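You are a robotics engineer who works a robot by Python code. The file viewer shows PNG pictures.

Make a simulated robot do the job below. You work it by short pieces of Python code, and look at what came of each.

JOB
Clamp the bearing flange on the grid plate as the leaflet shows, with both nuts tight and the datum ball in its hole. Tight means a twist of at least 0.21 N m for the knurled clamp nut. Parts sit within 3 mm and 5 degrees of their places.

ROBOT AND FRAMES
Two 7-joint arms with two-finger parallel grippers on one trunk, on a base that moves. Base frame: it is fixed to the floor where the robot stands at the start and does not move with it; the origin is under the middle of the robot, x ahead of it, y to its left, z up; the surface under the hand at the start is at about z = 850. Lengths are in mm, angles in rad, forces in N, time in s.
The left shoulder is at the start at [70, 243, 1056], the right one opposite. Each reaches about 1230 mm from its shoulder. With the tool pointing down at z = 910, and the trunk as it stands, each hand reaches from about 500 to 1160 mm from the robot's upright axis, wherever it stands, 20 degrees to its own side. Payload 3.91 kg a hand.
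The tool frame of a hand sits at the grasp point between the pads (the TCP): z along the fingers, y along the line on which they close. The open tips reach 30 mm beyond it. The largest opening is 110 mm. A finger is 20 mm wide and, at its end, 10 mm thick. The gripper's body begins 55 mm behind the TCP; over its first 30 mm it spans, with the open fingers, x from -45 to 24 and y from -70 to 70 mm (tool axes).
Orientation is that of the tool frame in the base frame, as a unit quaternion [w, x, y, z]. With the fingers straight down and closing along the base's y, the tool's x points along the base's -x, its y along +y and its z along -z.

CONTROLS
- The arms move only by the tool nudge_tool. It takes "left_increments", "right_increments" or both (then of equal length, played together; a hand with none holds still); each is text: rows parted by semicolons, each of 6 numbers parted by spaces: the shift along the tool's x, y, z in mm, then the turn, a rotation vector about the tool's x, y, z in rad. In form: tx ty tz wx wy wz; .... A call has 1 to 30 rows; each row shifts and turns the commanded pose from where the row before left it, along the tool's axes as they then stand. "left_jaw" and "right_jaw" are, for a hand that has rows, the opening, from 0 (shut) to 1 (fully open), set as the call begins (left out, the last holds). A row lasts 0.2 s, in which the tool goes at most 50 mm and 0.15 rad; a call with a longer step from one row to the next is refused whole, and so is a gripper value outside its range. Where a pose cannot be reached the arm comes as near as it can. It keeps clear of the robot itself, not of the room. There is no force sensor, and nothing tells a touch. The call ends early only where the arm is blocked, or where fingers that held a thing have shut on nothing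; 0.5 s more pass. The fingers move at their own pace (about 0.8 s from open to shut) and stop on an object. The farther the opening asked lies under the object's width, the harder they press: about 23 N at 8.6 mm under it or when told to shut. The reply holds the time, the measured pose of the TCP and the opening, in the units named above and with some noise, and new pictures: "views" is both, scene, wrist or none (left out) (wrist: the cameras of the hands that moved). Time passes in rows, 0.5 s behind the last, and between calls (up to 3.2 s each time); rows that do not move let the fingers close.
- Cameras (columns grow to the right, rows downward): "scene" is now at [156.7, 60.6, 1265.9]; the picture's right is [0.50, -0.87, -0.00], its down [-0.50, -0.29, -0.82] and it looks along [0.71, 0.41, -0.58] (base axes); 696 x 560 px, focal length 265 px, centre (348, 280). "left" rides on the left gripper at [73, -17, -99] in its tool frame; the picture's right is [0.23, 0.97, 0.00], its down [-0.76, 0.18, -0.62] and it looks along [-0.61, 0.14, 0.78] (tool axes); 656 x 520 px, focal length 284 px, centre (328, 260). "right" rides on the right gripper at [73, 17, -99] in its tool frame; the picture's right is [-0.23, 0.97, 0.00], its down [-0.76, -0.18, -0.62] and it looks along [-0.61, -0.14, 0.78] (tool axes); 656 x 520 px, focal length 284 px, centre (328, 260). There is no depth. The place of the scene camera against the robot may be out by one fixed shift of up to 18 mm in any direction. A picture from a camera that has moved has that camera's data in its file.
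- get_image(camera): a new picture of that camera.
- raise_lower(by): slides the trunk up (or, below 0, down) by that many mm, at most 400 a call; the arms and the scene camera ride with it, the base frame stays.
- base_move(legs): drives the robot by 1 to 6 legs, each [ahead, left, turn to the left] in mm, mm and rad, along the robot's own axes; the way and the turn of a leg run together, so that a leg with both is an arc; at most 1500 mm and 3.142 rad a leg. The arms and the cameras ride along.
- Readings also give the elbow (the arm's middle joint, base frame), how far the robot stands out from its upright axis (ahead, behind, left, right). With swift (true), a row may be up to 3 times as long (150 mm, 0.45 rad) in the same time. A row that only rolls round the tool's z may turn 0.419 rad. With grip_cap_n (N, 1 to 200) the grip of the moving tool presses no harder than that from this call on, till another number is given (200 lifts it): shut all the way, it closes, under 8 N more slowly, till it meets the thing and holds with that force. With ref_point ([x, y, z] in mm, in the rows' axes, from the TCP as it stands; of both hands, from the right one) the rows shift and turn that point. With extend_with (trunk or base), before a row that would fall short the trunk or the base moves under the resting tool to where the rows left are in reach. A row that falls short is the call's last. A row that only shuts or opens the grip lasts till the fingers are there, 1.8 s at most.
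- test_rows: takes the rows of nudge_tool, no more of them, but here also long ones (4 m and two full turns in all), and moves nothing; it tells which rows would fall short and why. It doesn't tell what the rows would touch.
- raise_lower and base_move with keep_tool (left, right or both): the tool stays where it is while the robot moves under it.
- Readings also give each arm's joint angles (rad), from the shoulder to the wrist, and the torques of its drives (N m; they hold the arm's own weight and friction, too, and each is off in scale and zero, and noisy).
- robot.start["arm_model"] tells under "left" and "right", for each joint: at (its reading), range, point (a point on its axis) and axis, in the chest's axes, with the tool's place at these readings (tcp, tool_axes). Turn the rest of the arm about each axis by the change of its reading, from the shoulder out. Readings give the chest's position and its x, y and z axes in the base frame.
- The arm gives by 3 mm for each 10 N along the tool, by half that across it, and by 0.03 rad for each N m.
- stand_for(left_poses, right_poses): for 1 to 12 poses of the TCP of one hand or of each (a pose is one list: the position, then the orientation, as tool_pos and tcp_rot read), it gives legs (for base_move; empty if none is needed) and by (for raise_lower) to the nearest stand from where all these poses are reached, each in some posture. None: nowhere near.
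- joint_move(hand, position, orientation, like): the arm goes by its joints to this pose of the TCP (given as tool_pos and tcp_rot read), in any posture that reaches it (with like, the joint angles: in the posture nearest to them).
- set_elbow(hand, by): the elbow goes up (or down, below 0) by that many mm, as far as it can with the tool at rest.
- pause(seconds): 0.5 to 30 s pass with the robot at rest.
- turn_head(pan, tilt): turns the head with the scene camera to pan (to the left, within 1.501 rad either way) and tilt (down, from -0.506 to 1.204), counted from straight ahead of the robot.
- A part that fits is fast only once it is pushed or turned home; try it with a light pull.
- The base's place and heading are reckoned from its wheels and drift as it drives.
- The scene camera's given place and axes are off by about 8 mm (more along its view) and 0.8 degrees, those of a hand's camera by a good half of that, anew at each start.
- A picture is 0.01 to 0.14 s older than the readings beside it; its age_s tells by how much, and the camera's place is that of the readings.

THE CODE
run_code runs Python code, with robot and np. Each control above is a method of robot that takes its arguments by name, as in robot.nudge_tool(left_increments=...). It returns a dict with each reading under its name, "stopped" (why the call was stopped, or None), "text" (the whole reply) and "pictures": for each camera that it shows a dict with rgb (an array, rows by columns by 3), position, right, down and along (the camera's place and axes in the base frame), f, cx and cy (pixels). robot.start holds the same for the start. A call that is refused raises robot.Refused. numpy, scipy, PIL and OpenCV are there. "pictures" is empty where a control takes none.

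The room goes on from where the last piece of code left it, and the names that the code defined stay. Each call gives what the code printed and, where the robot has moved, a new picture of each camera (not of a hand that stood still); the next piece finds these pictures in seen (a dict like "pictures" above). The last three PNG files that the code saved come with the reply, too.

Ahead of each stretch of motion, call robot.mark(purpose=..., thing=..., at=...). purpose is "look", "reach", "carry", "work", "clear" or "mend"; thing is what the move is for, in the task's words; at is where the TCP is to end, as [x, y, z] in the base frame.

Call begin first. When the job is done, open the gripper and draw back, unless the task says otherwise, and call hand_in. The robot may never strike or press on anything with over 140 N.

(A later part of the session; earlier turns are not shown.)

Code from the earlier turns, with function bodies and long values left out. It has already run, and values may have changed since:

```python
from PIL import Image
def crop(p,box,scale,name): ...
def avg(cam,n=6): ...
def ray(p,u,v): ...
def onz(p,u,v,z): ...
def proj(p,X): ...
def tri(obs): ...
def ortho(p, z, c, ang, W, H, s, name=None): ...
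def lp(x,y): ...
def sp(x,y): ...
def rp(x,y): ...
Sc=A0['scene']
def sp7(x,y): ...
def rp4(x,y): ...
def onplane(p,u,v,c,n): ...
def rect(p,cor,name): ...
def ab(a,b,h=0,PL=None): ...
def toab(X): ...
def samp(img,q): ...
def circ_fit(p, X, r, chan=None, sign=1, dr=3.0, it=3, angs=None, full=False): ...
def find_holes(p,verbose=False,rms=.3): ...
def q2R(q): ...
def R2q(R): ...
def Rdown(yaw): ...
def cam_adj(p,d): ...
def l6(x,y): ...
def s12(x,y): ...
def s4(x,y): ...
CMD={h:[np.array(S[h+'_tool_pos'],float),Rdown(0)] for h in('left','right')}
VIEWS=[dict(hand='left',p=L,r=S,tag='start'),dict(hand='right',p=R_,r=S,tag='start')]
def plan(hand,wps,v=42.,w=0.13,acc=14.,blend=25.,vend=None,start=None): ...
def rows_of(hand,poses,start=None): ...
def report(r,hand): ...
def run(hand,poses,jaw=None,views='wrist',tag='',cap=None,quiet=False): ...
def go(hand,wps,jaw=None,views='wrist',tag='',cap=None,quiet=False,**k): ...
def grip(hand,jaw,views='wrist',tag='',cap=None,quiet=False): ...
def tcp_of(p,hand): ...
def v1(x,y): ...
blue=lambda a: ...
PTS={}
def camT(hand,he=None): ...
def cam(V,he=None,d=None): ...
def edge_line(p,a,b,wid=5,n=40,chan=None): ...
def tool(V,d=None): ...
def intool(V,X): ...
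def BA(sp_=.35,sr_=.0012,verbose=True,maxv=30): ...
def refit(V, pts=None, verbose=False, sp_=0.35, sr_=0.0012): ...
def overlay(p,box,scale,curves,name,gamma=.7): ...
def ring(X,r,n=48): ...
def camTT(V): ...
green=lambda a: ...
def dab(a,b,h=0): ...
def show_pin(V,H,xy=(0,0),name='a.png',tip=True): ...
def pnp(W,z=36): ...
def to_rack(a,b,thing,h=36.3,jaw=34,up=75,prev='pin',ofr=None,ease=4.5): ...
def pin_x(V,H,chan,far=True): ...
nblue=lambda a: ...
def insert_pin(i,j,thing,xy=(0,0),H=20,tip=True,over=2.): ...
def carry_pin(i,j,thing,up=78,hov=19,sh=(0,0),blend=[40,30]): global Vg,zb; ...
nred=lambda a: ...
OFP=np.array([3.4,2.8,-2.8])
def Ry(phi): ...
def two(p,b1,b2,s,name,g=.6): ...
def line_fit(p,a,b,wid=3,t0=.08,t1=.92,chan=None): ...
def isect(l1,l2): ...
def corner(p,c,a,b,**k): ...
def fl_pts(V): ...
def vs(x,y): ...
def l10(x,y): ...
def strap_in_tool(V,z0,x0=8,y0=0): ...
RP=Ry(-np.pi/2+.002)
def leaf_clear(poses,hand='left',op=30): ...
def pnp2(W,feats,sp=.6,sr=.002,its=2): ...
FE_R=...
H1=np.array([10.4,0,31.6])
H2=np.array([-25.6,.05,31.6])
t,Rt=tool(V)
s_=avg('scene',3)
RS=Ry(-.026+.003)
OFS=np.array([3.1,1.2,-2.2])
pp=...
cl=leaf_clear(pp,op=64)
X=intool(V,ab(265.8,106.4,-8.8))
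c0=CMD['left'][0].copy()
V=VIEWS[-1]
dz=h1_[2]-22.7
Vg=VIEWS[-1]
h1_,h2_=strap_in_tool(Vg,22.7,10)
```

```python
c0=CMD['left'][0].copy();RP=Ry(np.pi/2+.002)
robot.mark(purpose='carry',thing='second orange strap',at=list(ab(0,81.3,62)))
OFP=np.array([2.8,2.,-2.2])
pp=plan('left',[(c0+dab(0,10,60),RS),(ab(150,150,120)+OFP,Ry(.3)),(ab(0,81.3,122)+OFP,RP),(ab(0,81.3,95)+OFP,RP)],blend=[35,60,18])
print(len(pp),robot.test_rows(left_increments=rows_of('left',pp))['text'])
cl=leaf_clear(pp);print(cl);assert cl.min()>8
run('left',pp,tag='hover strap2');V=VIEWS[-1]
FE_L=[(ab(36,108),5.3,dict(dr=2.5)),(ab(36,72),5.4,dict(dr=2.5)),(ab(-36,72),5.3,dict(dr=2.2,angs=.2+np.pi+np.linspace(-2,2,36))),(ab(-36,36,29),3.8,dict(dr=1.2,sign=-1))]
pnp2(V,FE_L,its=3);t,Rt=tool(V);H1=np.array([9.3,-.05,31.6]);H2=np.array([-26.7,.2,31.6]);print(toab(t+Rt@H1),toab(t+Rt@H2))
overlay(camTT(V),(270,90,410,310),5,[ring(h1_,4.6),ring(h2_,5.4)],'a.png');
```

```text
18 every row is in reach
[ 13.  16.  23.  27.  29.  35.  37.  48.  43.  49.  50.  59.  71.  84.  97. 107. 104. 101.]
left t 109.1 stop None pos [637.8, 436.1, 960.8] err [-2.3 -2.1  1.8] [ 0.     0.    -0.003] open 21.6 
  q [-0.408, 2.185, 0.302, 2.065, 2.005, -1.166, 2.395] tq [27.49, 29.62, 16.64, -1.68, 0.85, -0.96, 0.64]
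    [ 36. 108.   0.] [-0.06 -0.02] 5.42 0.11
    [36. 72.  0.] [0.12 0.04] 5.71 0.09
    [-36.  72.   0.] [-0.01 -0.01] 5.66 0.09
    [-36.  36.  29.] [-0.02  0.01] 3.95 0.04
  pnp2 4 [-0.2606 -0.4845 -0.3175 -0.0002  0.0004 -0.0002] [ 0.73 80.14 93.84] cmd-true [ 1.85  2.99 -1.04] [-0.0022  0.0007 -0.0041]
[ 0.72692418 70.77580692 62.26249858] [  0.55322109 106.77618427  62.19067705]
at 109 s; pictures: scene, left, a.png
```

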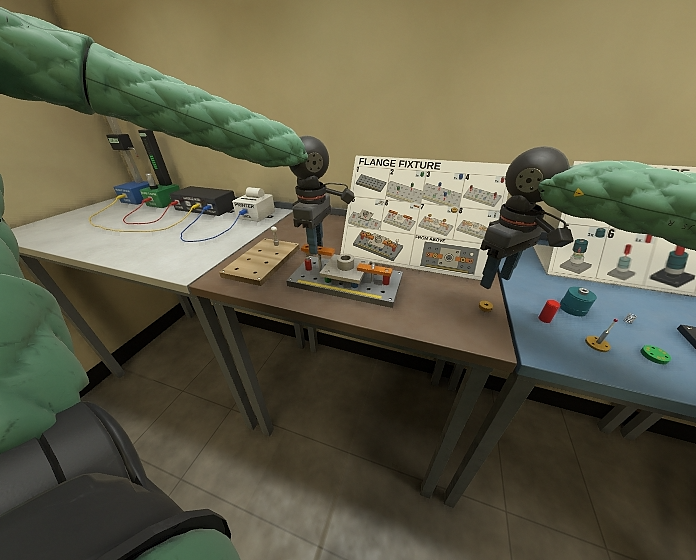

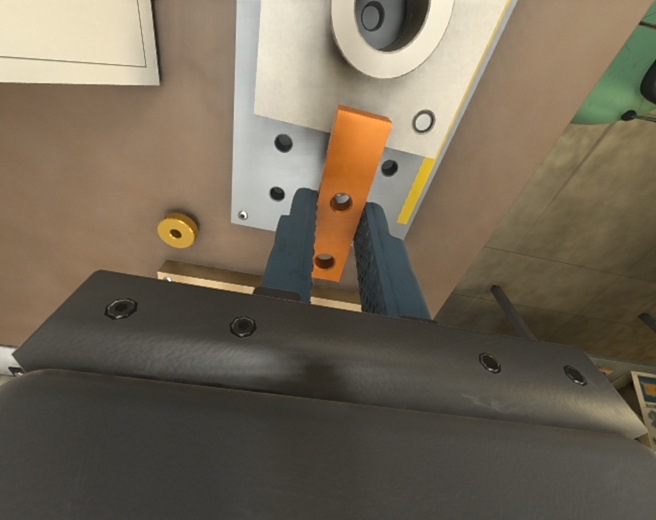

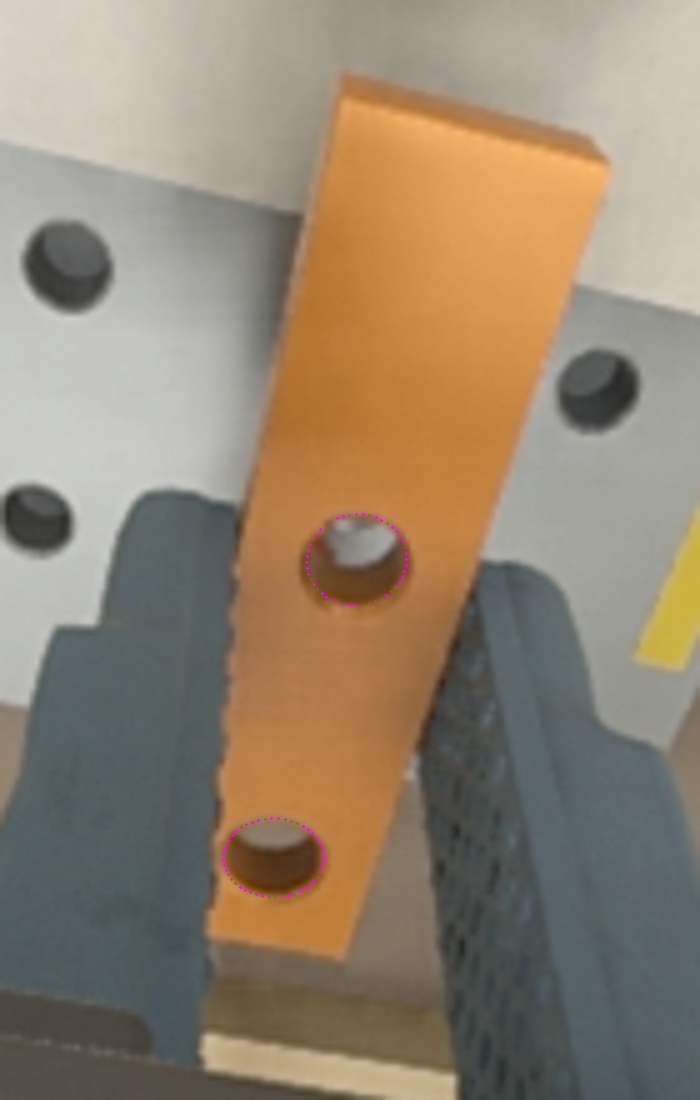

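```python
c0=CMD['left'][0].copy();e=(-.7,1.2)
run('left',[(c0+dab(e[0]*k,e[1]*k,z),RP) for k,z in((.8,-1),(1,-3),(1,-6),(1,-9),(1,-12),(1,-15))],tag='on stud strap2');V=VIEWS[-1]
pnp2(V,FE_L);t,Rt=tool(V);hh=toab(t+Rt@H1);print(hh,toab(t+Rt@H2))
i1=overlay(camTT(V),(270,90,410,310),4,[ring(h1_,4.6),ring(h2_,5.4)],'a.png')
f2=circ_fit(camTT(V),h2_,5.4,chan=lambda a:a[...,0]-a[...,2],it=4,dr=2);print(f2['X']-h2_)
def strap_moved(Va,Vb):
    m=lambda W:((W['p']['rgb'][95:135,330:400,0].astype(float)/(W['p']['rgb'][95:135,330:400,2]+1.))>1.9)
    return (m(Va)^m(Vb)).sum()/50
mv=strap_moved(VIEWS[-2],V);print('moved px',mv)
assert hh[2]<48.7 and mv<1.5
c0=CMD['left'][0].copy();e=np.clip((np.array([0,72])-hh[:2])*.6,-.5,.5)
go('left',[(c0+dab(*e,-4),None),(c0+dab(*e,-(hh[2]-30.2)-2.5),None)],v=5,acc=4,blend=2,tag='seat strap2');V=VIEWS[-1]
pnp2(V,FE_L);t,Rt=tool(V);print(toab(t+Rt@H1),toab(t+Rt@H2))
Image.fromarray(np.hstack([i1,overlay(camTT(V),(270,90,410,310),4,[ring(h1_,4.6),ring(h2_,5.4)],None)])).save('a.png')
s_=avg('scene',3);crop(s_,(280,230,410,320),10,'b.png')
```

```text
left t 110.7 stop None pos [637.3, 437.6, 943.9] err [-1.9 -1.6 -0.1] [-0.004  0.001 -0.006] open 21.6 
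  q [-0.428, 2.182, 0.293, 2.068, 1.988, -1.143, 2.398] tq [28.36, 30.01, 15.87, -2.93, 0.51, -1.09, 0.51]
    [ 36. 108.   0.] [ 0.06 -0.1 ] 5.48 0.09
    [36. 72.  0.] [ 0.01 -0.  ] 5.69 0.1
    [-36.  72.   0.] [-0.04 -0.01] 5.45 0.13
    [-36.  36.  29.] [-0.03  0.05] 3.93 0.05
  pnp2 4 [ 0.1626 -0.0577 -0.0638  0.0008 -0.0002  0.0016] [ 0.8  81.78 78.56] cmd-true [ 1.19  2.41 -0.76] [-0.0034  0.001  -0.0038]
[ 0.7755097  72.3826069  46.98592055] [  0.5912004  108.38282742  46.87343703]
[0.1768461  0.06638316 0.        ]
moved px 0.44
left t 111.9 stop None pos [637.1, 436.1, 930.3] err [-1.7 -2.8  5.6] [-0.003 -0.    -0.003] open 21.6 
  q [-0.449, 2.183, 0.288, 2.073, 1.969, -1.119, 2.409] tq [22.55, 27.5, 12.01, 0.29, 0.75, -0.45, 0.56]
    [ 36. 108.   0.] [-0.09 -0.1 ] 5.44 0.14
    [36. 72.  0.] [0.1  0.05] 5.7 0.08
    [-36.  72.   0.] [ 0.09 -0.06] 5.55 0.17
    [-36.  36.  29.] [-0.08  0.04] 3.93 0.04
  pnp2 4 [ 0.2657  0.0864 -0.0386  0.001   0.0004  0.0005] [ 0.19 81.42 63.91] cmd-true [ 1.31  2.56 -5.4 ] [-0.0019  0.0009 -0.003 ]
[ 0.18590317 72.07092707 32.3305812 ] [ -0.02842514 108.07110531  32.26950912]
at 112 s; pictures: scene, left, a.png, b.png
```

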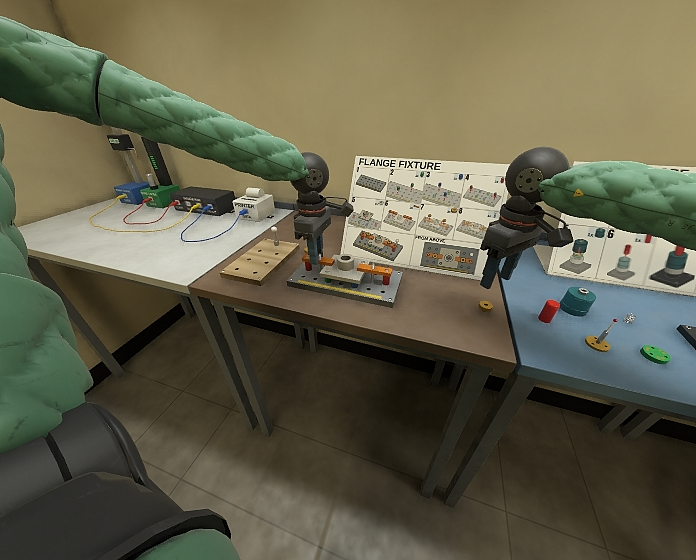

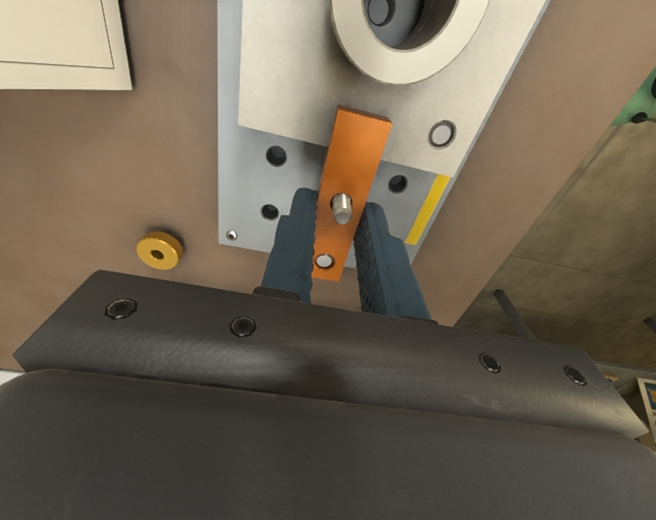

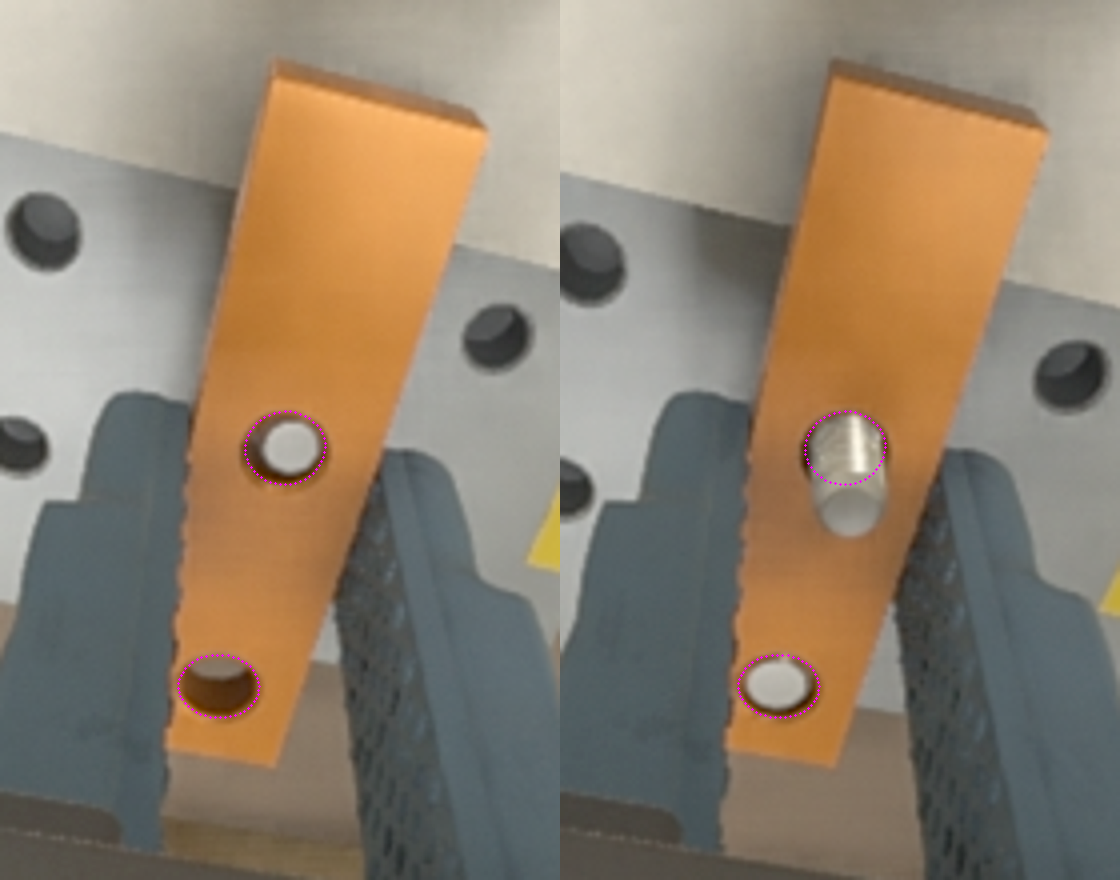

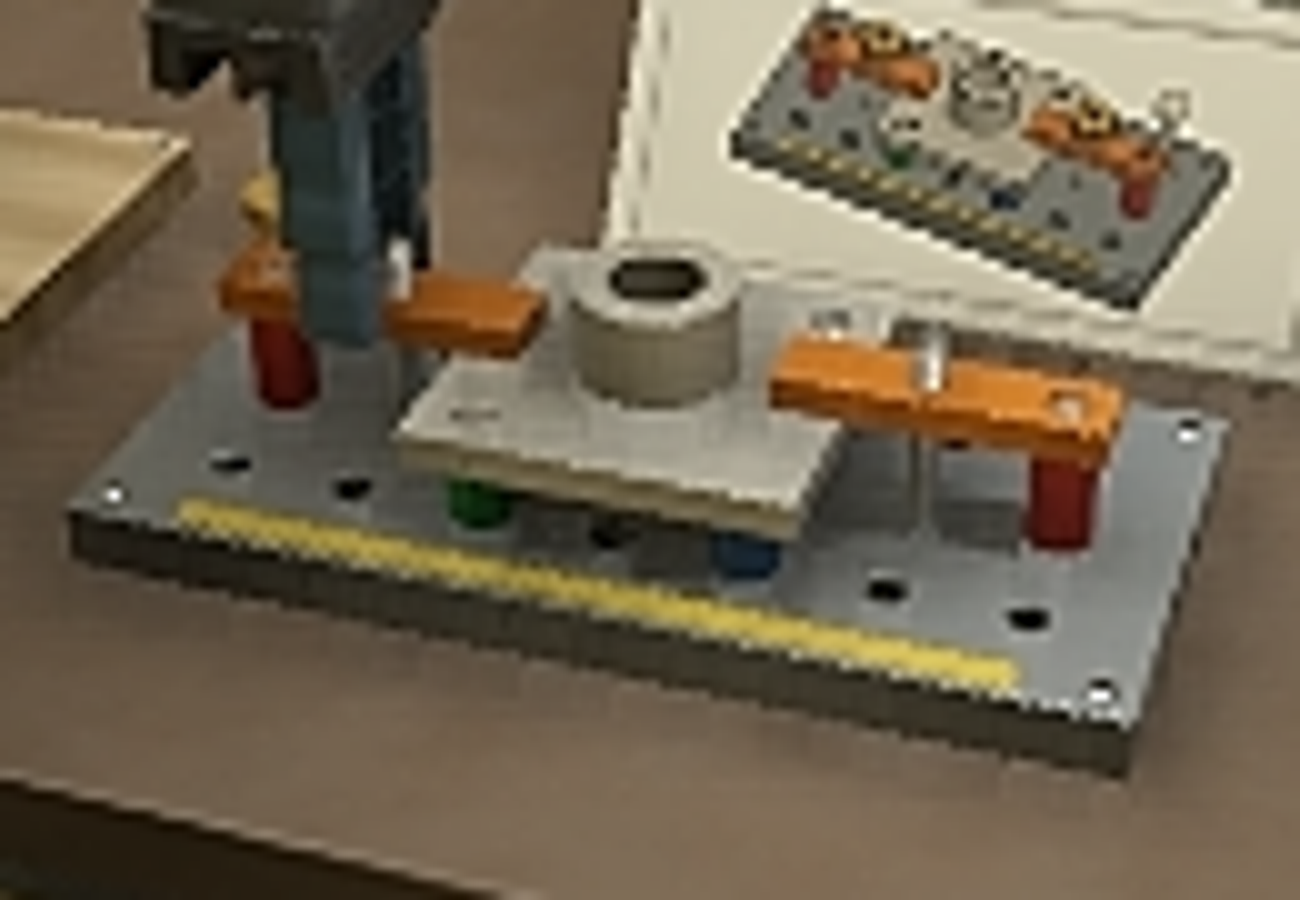

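```python
VA=[w for w in VIEWS if w['tag']=='seat strap1'][0];VB=VIEWS[-1]
ims=[]
for W,sg in((VA,-1),(VB,1)):
    c_=cam(W)
    f=circ_fit(c_,ab(0,72*sg,55),3,sign=-1,dr=1.2,it=4);print('stud',toab(f['X']).round(2),round(f['r'],2),round(f['rms'],2))
    f=circ_fit(c_,ab(0,108*sg,39),3.8,sign=-1,dr=1.2,it=4,chan=lambda a:a[...,2]);print('post',toab(f['X']).round(2),round(f['r'],2),round(f['rms'],2))
    f=circ_fit(c_,ab(-36*sg,36*sg,30.7),5.7,dr=1,it=4);print('fl hole',toab(f['X']).round(2),round(f['r'],2),round(f['rms'],2))
    edge=[np.array([ab(a,52*sg,30.7) for a in np.arange(-50,50.1,4)])]+[np.array([ab(a,b*sg,30.7) for b in np.arange(0,52.1,4)]) for a in(-50,50)]
    st=[np.array([ab(a,34*sg,h) for a in np.arange(-11,11.1,2)]) for h in(30.7,39.7)]+[np.array([ab(a,b*sg,39.7) for b in np.arange(34,121,4)]) for a in(-11,11)]
    ims.append(overlay(c_,(230,80,470,300),4,edge+st,None))
Image.fromarray(np.hstack(ims)).save('a.png')
Image.fromarray(np.hstack([overlay(cam(W),(300,180,380,290),9,[],None) for W in(VA,VB)])).save('b.png')
```

```text
stud [ -0.22 -71.56  55.  ] 2.98 0.09
post [   0.04 -107.8    39.  ] 4.04 0.08
fl hole [ 35.31 -35.86  30.7 ] 5.54 0.17
stud [ 0.42 70.69 55.  ] 3.71 0.45
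post [  0.02 108.59  39.  ] 4.05 0.08
fl hole [-35.47  35.36  30.7 ] 5.58 0.15
at 112 s; pictures: a.png, b.png
```

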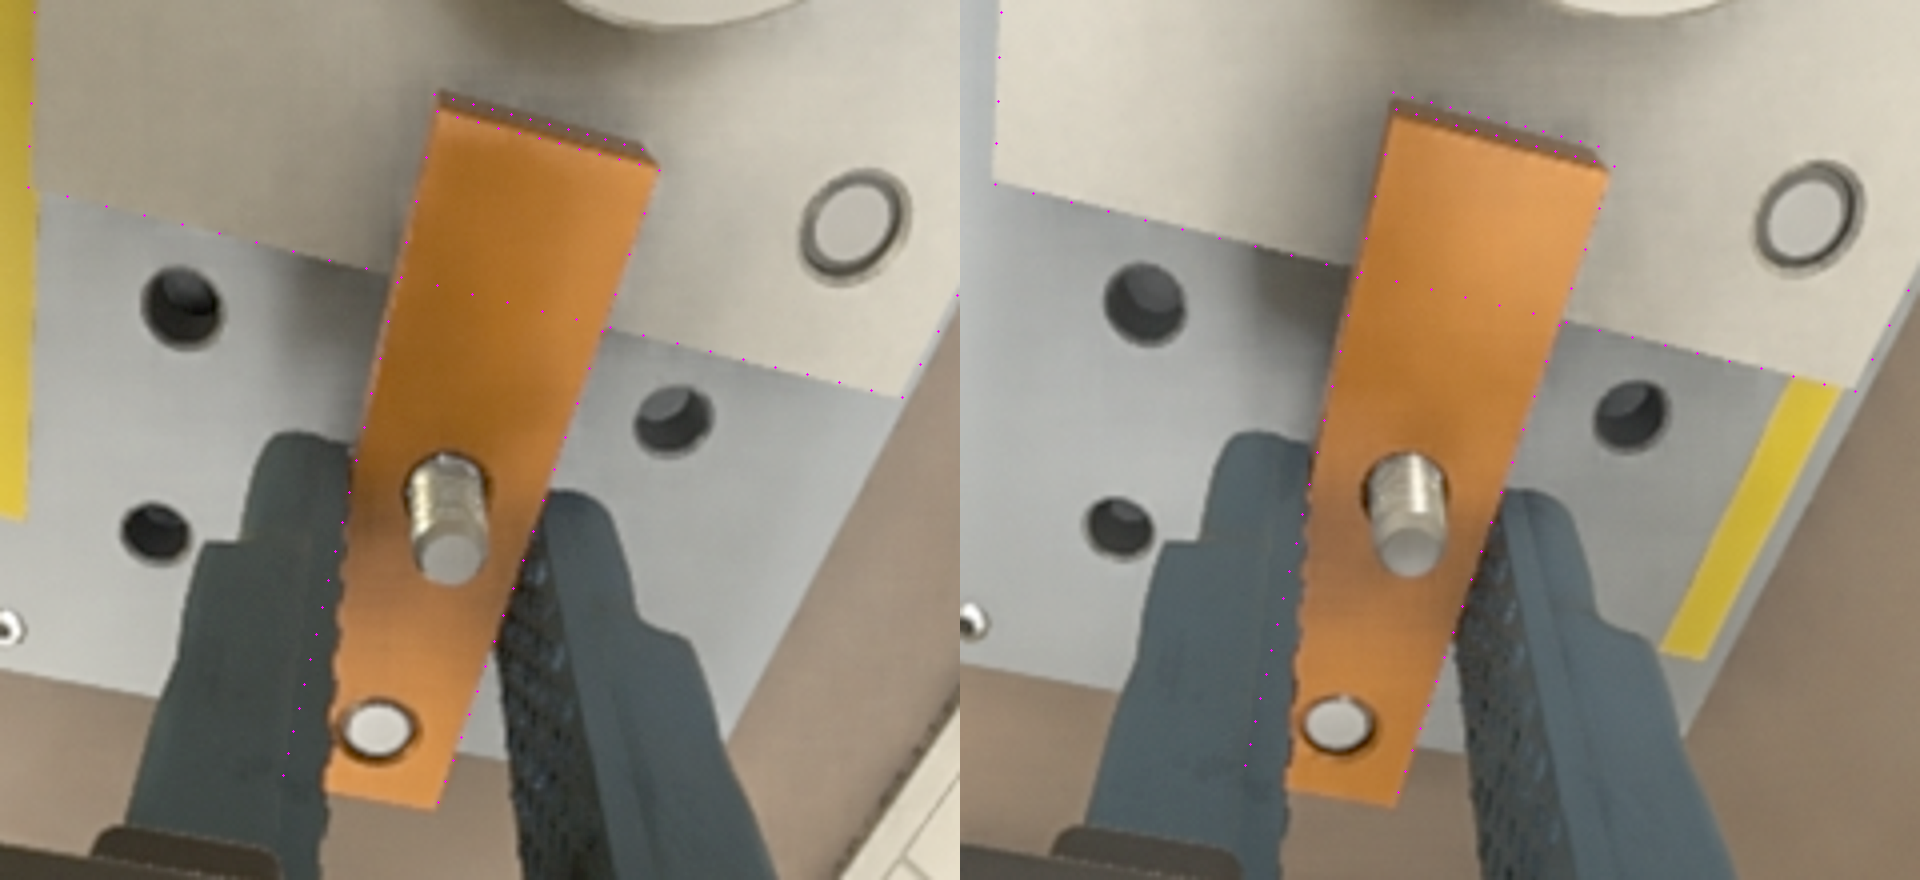

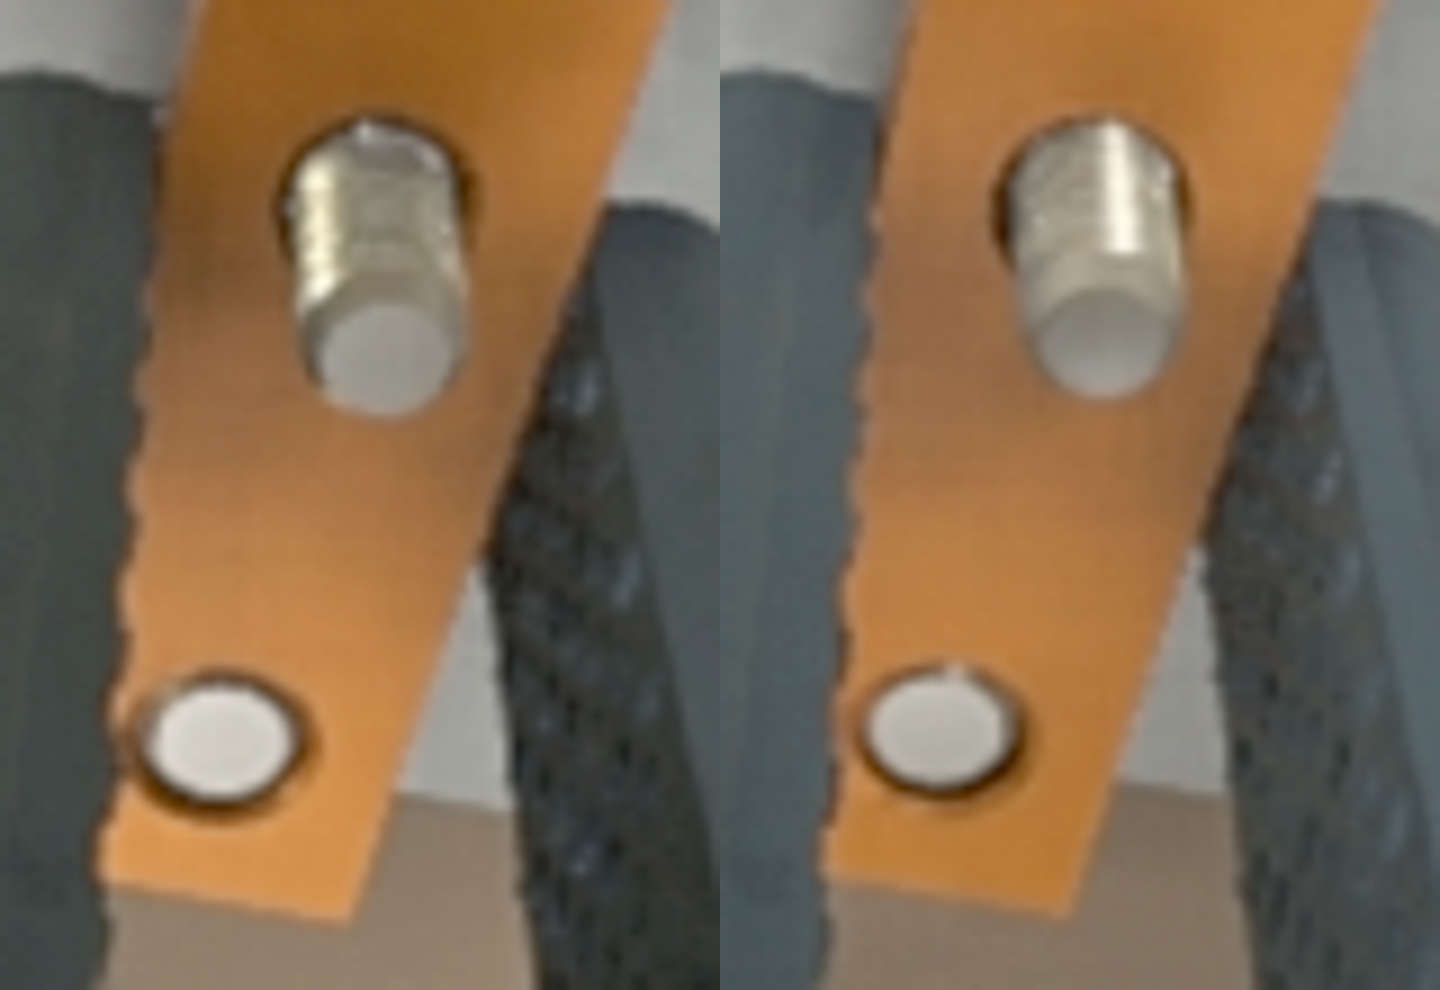

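```python
for ph in(1.2,1.4,1.57,1.8,2.0): print(ph,leaf_clear([(ab(111,161.7,18),Ry(ph))],op=42))
c0=CMD['left'][0].copy();OFN=np.array([2.2,2.2,-1.3]);RN=Ry(1.4)
pp=plan('left',[(c0+[0,0,48],RP),(ab(111,161.7,100)+OFN,RN),(ab(111,161.7,18)+OFN,RN)],blend=[18,40],start=[c0+[0,0,4],RP])
cl=leaf_clear(pp,op=42);print(cl);assert cl.min()>15
robot.mark(purpose='clear',thing='second orange strap',at=list(ab(0,81,110)))
run('left',[(c0+[0,0,3],RP),(c0+[0,0,4],RP)],jaw=42,tag='released strap2');VR=VIEWS[-1]
robot.mark(purpose='reach',thing='left knurled clamp nut',at=list(ab(111,161.7,18)))
run('left',pp,tag='at nut1');V=VIEWS[-1]
X=intool(V,PTS['nut']);print(X)
f=circ_fit(camTT(V),X,4.1,it=5,dr=2.5);print(f['X'],f['r'],f['rms'])
overlay(camTT(V),(270,160,410,290),7,[ring(f['X'],4.1),ring(f['X'],14),ring(f['X']+[0,0,8],14)],'a.png');
pnp2(VR,FE_L);sg=1
overlay(cam(VR),(230,80,470,300),4,edge+st,'b.png');
```

```text
1.2 [39.]
1.4 [35.]
1.57 [19.]
1.8 [11.]
2.0 [19.]
[87. 97. 81. 54. 57. 54. 45. 36. 33.]
left t 112.7 stop None pos [636.9, 436.5, 930.3] err [-1.9 -2.4  1.6] [-0.004  0.001 -0.003] open 42.4 
  q [-0.445, 2.182, 0.286, 2.075, 1.97, -1.121, 2.409] tq [27.87, 30.67, 15.68, -1.08, 0.62, -0.89, 0.62]
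left t 115.0 stop None pos [730.9, 539.1, 884.5] err [-1.4 -0.2  1.6] [-0.001 -0.001  0.004] open 42.4 
  q [-0.648, 2.162, 0.347, 1.777, 1.979, -1.122, 2.011] tq [33.81, 29.15, 17.11, -0.96, 0.93, -1.11, 0.49]
[ 1.48612197  0.56044297 20.70667845]
[ 0.87601314  0.8360554  20.70667845] 4.6816143393605625 0.23123115605003242
    [ 36. 108.   0.] [-1.55 -0.49] 6.28 0.93
    [36. 72.  0.] [ 0.08 -0.02] 5.64 0.12
    [-36.  72.   0.] [-0.1  -0.06] 5.54 0.11
    [-36.  36.  29.] [-0.02  0.04] 3.93 0.04
  pnp2 3 [ 0.1508  0.1868 -0.4398  0.0009 -0.0001  0.0005] [-0.06 81.99 63.55] cmd-true [ 1.67  2.06 -1.03] [-0.0033  0.0016 -0.0031]
at 115 s; pictures: scene, left, a.png, b.png
```

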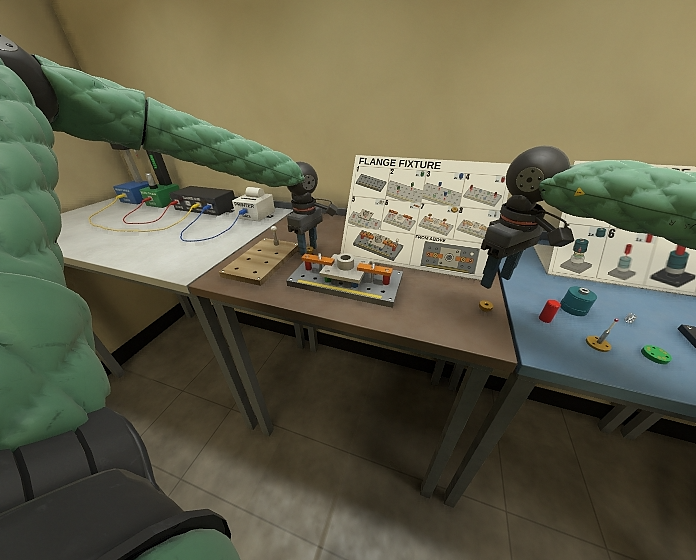

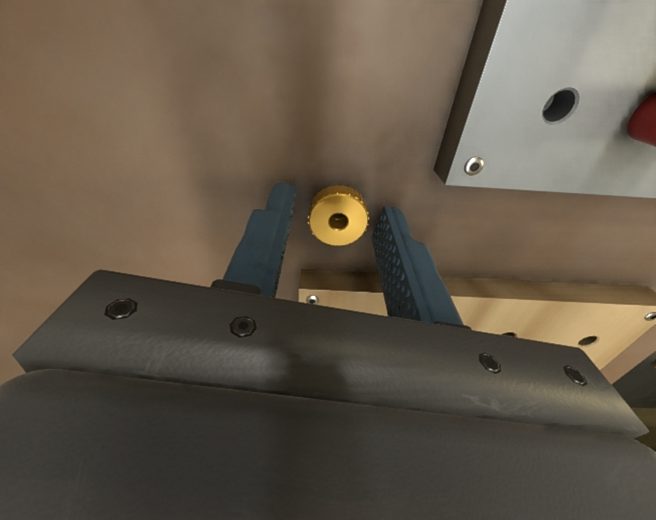

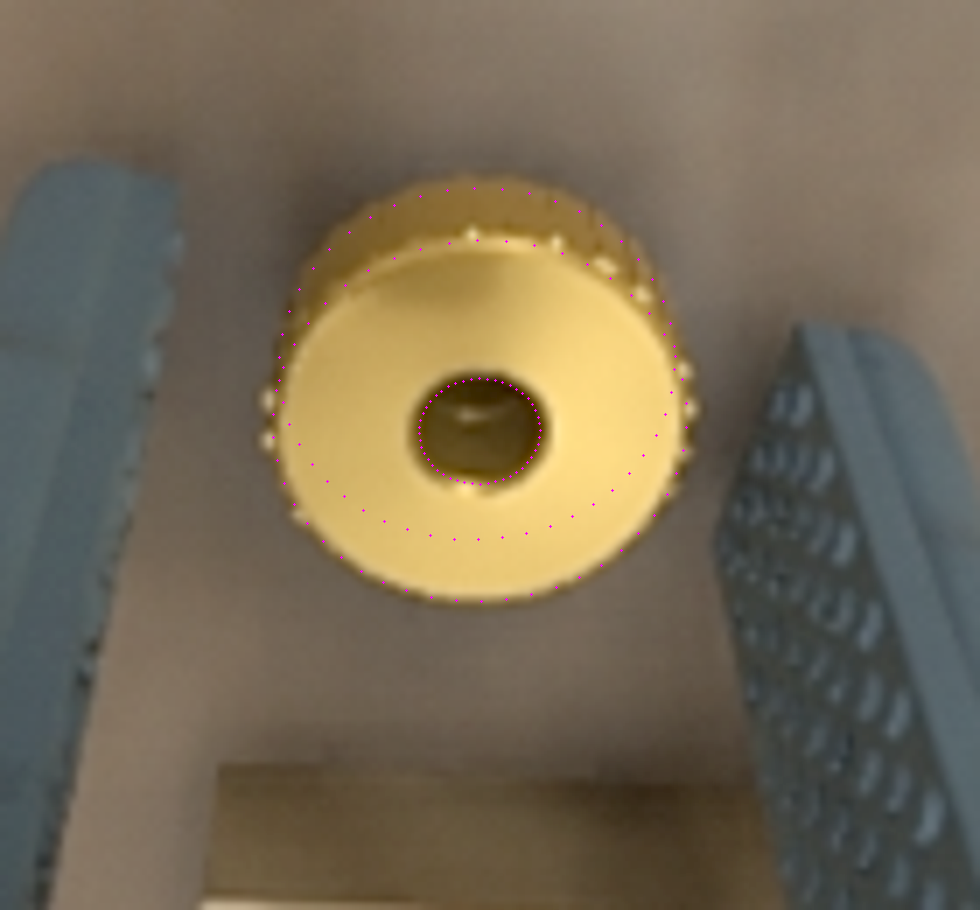

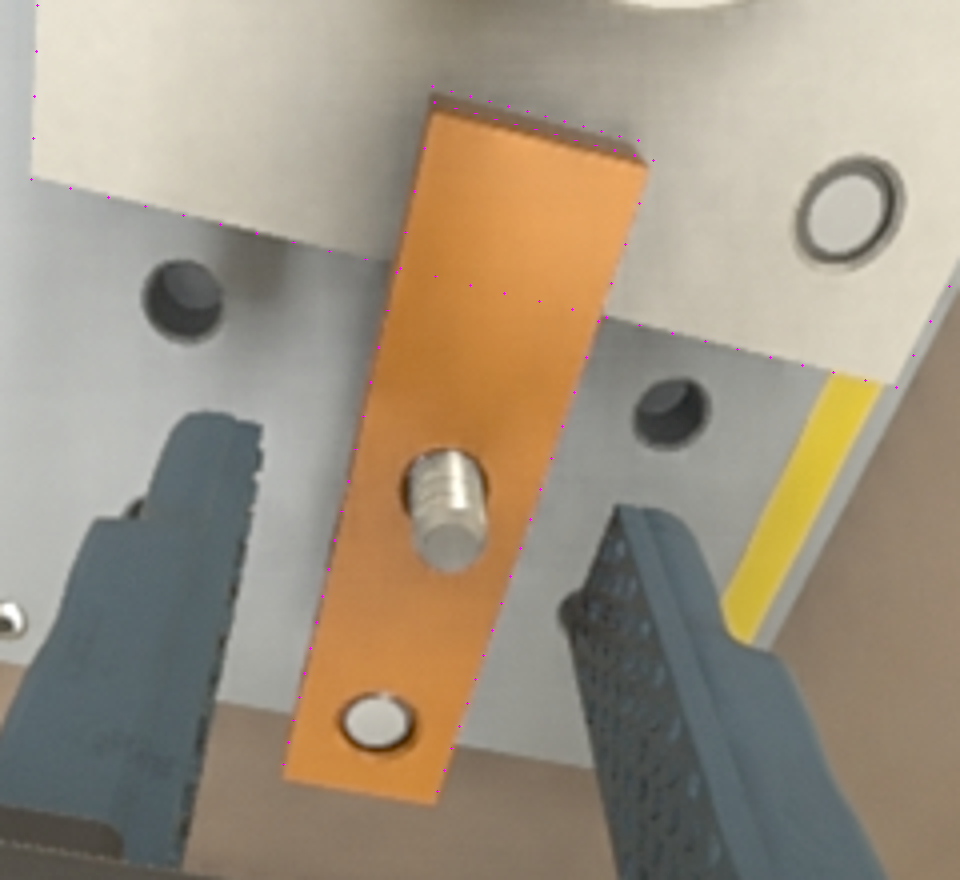

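```python
ob=[]
for W in VIEWS:
    c_=cam(W)
    if (PTS['nut']-c_['position'])@c_['along']<30: continue
    try: f=circ_fit(c_,PTS['nut'],4.5,it=5,dr=2.5)
    except Exception: f=None
    if f and f['rms']<.26 and 3.8<f['r']<5 and f['con']>25: ob.append((c_,*f['uv']));print(W['tag'][:18],toab(f['X']).round(2),round(f['r'],2),round(f['rms'],2))
Xn=tri(ob)[0];print(toab(Xn),intool(V,Xn))
W=[w for w in VIEWS if w['tag']=='hover first blue rest'][0];W2=[w for w in VIEWS if w['tag']=='hover second green locating pin'][0]
cv=[ring(Xn,14),ring(Xn-[0,0,9],14),ring(Xn-[0,0,16],7)]
Image.fromarray(np.hstack([overlay(cam(W),(430,270,500,340),10,cv,None),overlay(cam(W2),(510,280,580,350),10,cv,None)])).save('a.png')
crop(Sc,(470,290,505,325),24,'b.png')
```

```text
start [111.28 161.63  -2.29] 3.95 0.19
above g1 [111.7  161.76  -2.29] 4.12 0.2
hover first blue r [111.64 162.09  -2.29] 4.06 0.2
at first red post [111.64 161.86  -2.29] 4.19 0.15
grip first red pos [111.36 161.71  -2.29] 4.19 0.12
at second red post [111.14 161.75  -2.29] 4.14 0.14
grip second red po [111.39 162.01  -2.29] 4.21 0.18
above strap1 [111.19 161.6   -2.29] 4.57 0.04
at strap1 [111.15 162.26  -2.29] 4.66 0.05
grip strap1 [110.2  160.59  -2.29] 4.68 0.05
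hover strap2 [111.34 161.83  -2.29] 4.15 0.17
on stud strap2 [111.17 161.89  -2.29] 4.16 0.19
seat strap2 [111.14 161.85  -2.29] 4.16 0.18
released strap2 [110.89 161.64  -2.29] 4.15 0.18
at nut1 [110.86 162.33  -2.29] 4.68 0.23
[111.08882385 161.80744285  -1.9940302 ] [ 1.35495899  0.51989843 20.41255492]
at 115 s; pictures: a.png, b.png
```

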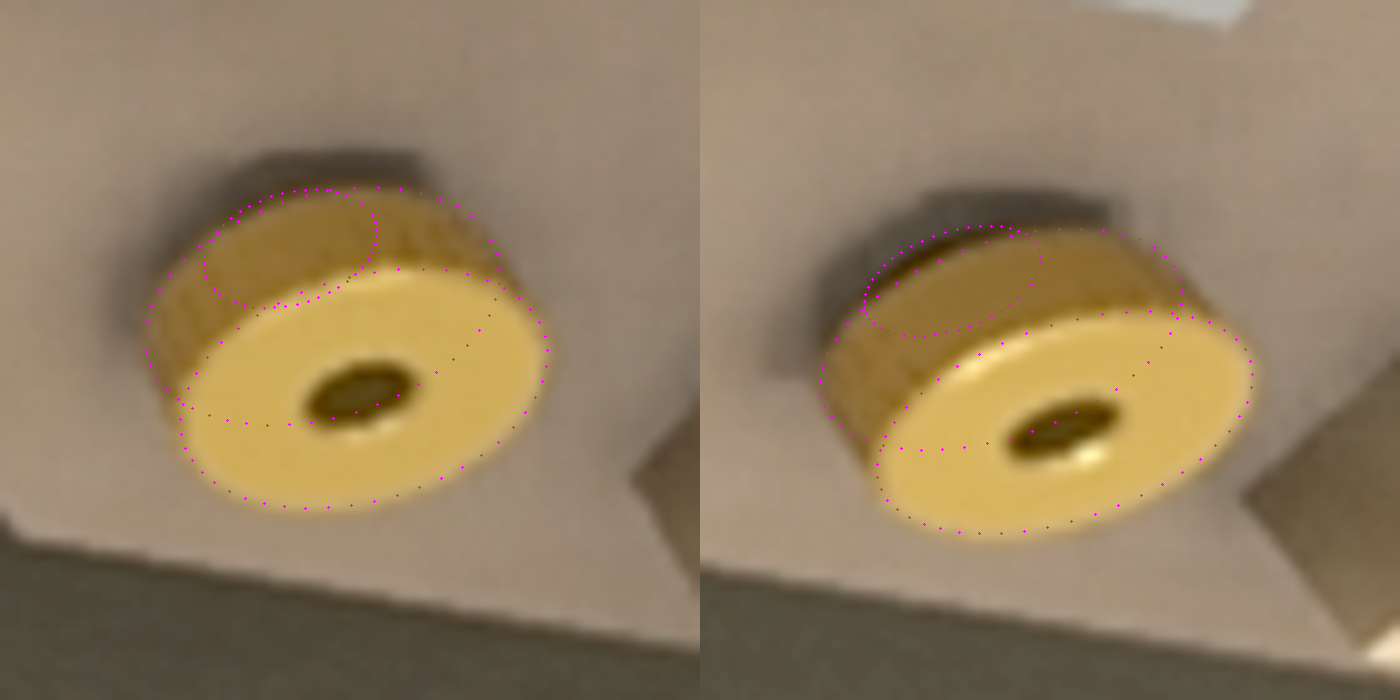

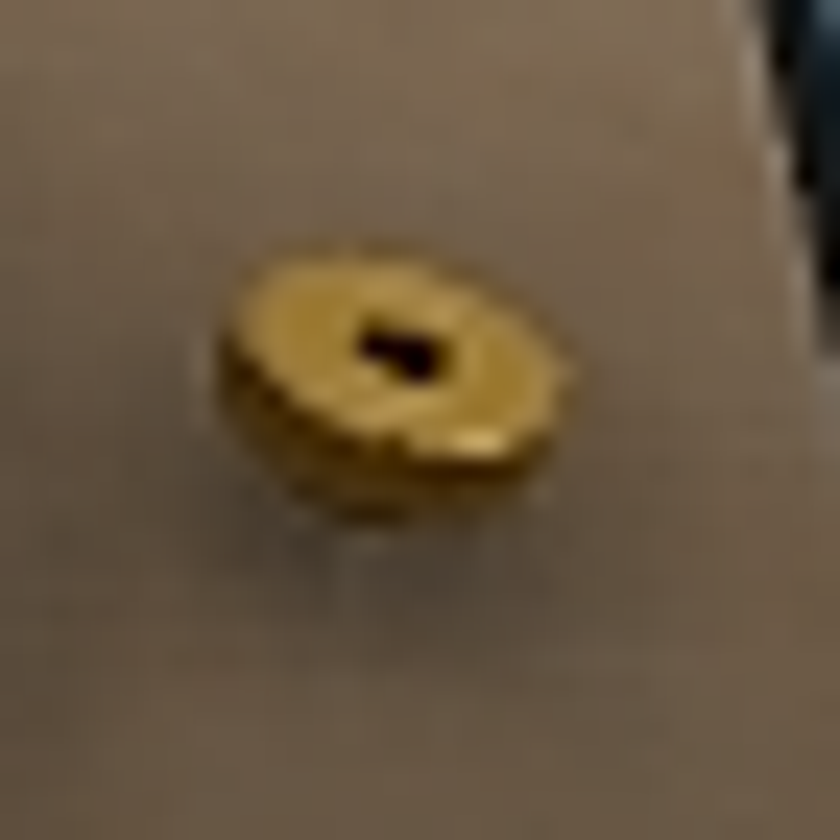

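```python
c0=CMD['left'][0]+RN@[1.1,.8,1.2]
run('left',[(c0,RN)]*2,jaw=0,tag='grip nut1');Vg=VIEWS[-1]
zn=(intool(Vg,Xn)[2]+20.4-1.2)/2
f=circ_fit(camTT(Vg),[0,0,zn],4.6,it=5,dr=2.5);print(f['X'],f['r'],f['rms']);assert 25<Vg['r']['left_opening']<30
robot.mark(purpose='carry',thing='left knurled clamp nut',at=list(ab(0,72,88)))
PH=1.95;RT=Ry(PH);OFP=np.array([1.7,2.6,-1.])
pp=plan('left',[(c0+[0,0,90],RN),(ab(0,72,122)+OFP,RT),(ab(0,72,55+6+15+zn)+OFP,RT)],blend=[45,18])
cl=leaf_clear(pp);print(cl,robot.test_rows(left_increments=rows_of('left',pp))['text']);assert cl.min()>15
r=run('left',pp,tag='hover nut1');V=VIEWS[-1];print(r['text'])
f=circ_fit(camTT(V),[0,0,zn],4.6,it=5,dr=2.5);print(f['X'],f['r'],f['rms'])
FE_ALL=[(ab(a,b),5.4,dict(dr=2.5)) for a in(-36,36) for b in(-108,-72,72,108)]+[(ab(-36,36,29),3.9,dict(dr=1.2,sign=-1)),(ab(36,-36,29),3.9,dict(dr=1.2,sign=-1))]
def vis(W,feats):
    c_=cam(W);out=[]
    for F_ in feats:
        if (F_[0]-c_['position'])@c_['along']>25:
            u,v=proj(c_,F_[0])
            if 8<u<648 and 8<v<340: out.append(F_)
    return out
pnp2(V,vis(V,FE_ALL),its=3);t,Rt=tool(V);print(toab(t+Rt@(f['X']+[0,0,15])))
overlay(camTT(V),(270,160,410,290),7,[ring(f['X'],4.6),ring(f['X'],14),ring(f['X']+[0,0,9],14)],'a.png');
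```

```text
left t 115.4 stop None pos [730.0, 537.9, 884.5] err [-1.5 -0.3  2.8] [-0.003 -0.     0.004] open 27.0 
  q [-0.648, 2.161, 0.346, 1.78, 1.977, -1.121, 2.012] tq [33.2, 28.94, 15.05, -0.87, 0.69, -1.06, 0.58]
[ 0.48678992  0.13848927 19.6333588 ] 4.676002897586804 0.2026476333341544
[ 37.  45.  56.  61.  63.  70.  91. 108. 104. 101.] every row is in reach
left t 117.9 stop None pos [639.7, 427.1, 963.5] err [-1.2 -2.6  2.7] [ 0.004 -0.    -0.006] open 27.3 
  q [-0.389, 2.253, 0.257, 2.068, 2.053, -1.112, 2.756] tq [27.58, 29.82, 15.6, -2.27, 0.81, -0.98, 0.6]
t: 117.9
left_tool_pos: [639.7, 427.1, 963.5]
left_tcp_rot: [-0.002, 0.878, -0.478, -0.001]
left_opening: 27.3
left_joint angles: [-0.389, 2.253, 0.257, 2.068, 2.053, -1.112, 2.756]
left_joint torques: [27.58, 29.82, 15.6, -2.27, 0.81, -0.98, 0.6]
left_elbow: [234.0, 656.0, 1366.8]
right_tool_pos: [716.6, 19.9, 957.9]
right_tcp_rot: [0.001, -0.5, 0.866, 0.0]
right_opening: 53.8
right_joint angles: [1.667, 0.483, -1.501, 1.829, -1.468, 1.653, -2.836]
right_joint torques: [48.08, -2.25, 23.46, 2.48, 0.54, -0.46, -0.16]
right_elbow: [562.3, -459.7, 1107.0]
left joints allow a turn about the tool's z of: [5.76, -0.349]
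trunk travel left (down, up): [-501.0, 439.0]
robot x, y, heading: [0.7, -1.8, 0.001]
stands out: [777.0, 270.0, 760.0, 534.0]
chest position: [9.2, 4.7, 1054.6]
chest axes: [[1.0, 0.0001, -0.0089], [-0.0001, 1.0, -0.0026], [0.0089, 0.0026, 1.0]]
head pan, tilt: [0.524, 0.607]
[ 0.69087054  0.21462293 19.6333588 ] 4.595049514125121 0.1625261895492371
    [-36.  72.   0.] [0.06 0.07] 5.43 0.16
    [-36. 108.   0.] [-0.22 -1.29] 4.65 1.12
    [36. 72.  0.] [0.04 0.02] 5.77 0.08
    [ 36. 108.   0.] [-0.01 -0.04] 5.48 0.13
    [-36.  36.  29.] [-0.1  -0.02] 3.95 0.06
  pnp2 4 [ 0.4505 -0.2857 -0.569  -0.0002 -0.0003  0.0007] [-0.24 71.85 96.49] cmd-true [ 1.91  2.79 -1.85] [ 0.0041 -0.     -0.0042]
[-0.16129684 71.27075668 61.85080687]
at 118 s; pictures: scene, left, a.png
```

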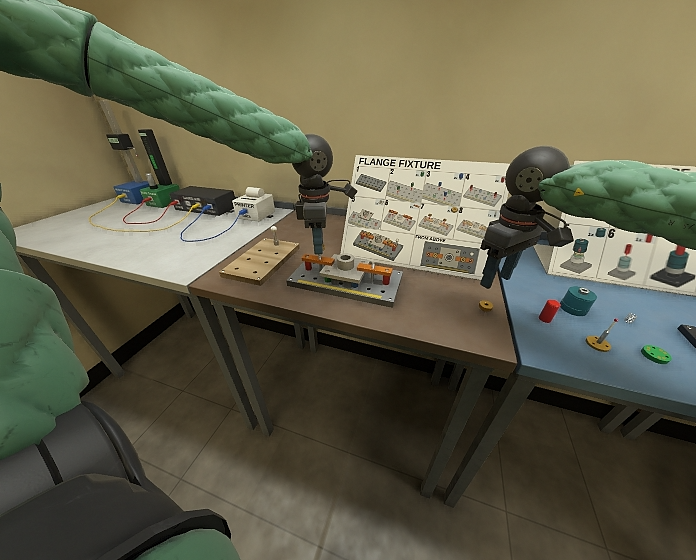

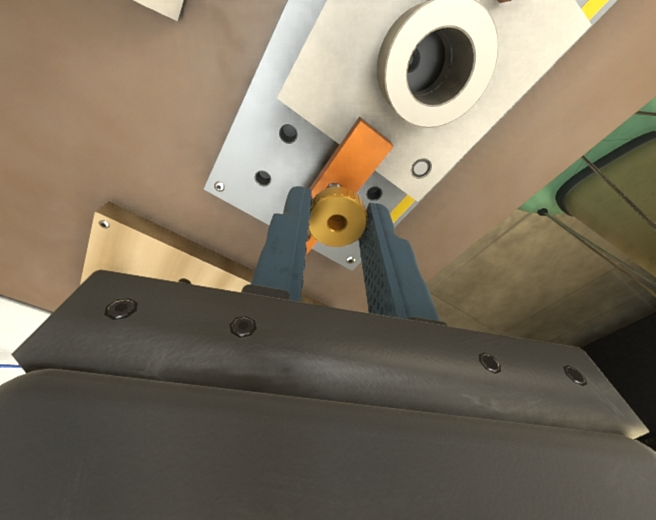

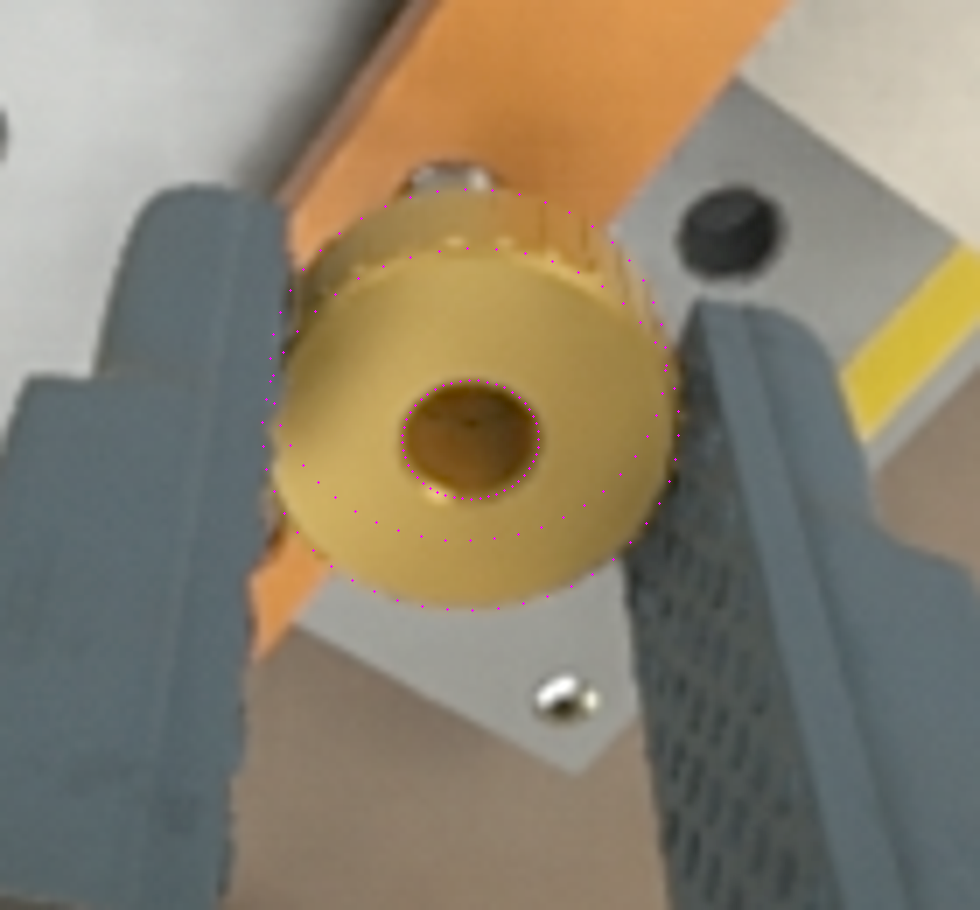

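```python
NUT={'left':np.array([.55,.15,zn])}
def nut_state(V,name='a.png',quiet=True):
    import io,contextlib
    h=V['hand']
    with contextlib.redirect_stdout(io.StringIO()) as o: pnp2(V,vis(V,FE_ALL),its=3)
    print(o.getvalue().strip().split('\n')[-1])
    f=circ_fit(camTT(V),NUT[h],4.6,it=5,dr=2,chan=lambda a:a[...,0]-.6*a[...,2]);t,Rt=tool(V);b=toab(t+Rt@(NUT[h]+[0,0,15]))
    print('  nut bottom',b.round(2),'hole in tool',f['X'].round(2),round(f['r'],2),round(f['rms'],2))
    V['im']=overlay(camTT(V),(285,170,395,270),7,[ring(NUT[h],4.6),ring(NUT[h],14)],name)
    return b
c0=CMD['left'][0].copy();e=(.15,.6)
run('left',[(c0+dab(e[0],e[1],z),RT) for z in(-1.5,-4,-6.5,-8.5,-10.5,-12)],tag='on stud nut1');b=nut_state(VIEWS[-1])
```

```text
left t 119.3 stop None pos [638.8, 427.3, 951.1] err [-2.1 -3.   2.3] [0.    0.004 0.003] open 27.3 
  q [-0.405, 2.251, 0.25, 2.07, 2.044, -1.094, 2.765] tq [28.25, 27.66, 15.4, -3.68, 0.38, -0.75, 0.61]
  pnp2 3 [ 0.5513  0.4711 -0.0687  0.0008 -0.0005  0.0005] [ 0.33 73.24 84.42] cmd-true [ 1.66  1.93 -1.78] [0.0015 0.004  0.0035]
  nut bottom [ 0.27 72.76 49.78] hole in tool [ 0.84  0.2  19.63] 4.48 0.12
at 119 s; pictures: scene, left, a.png
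```

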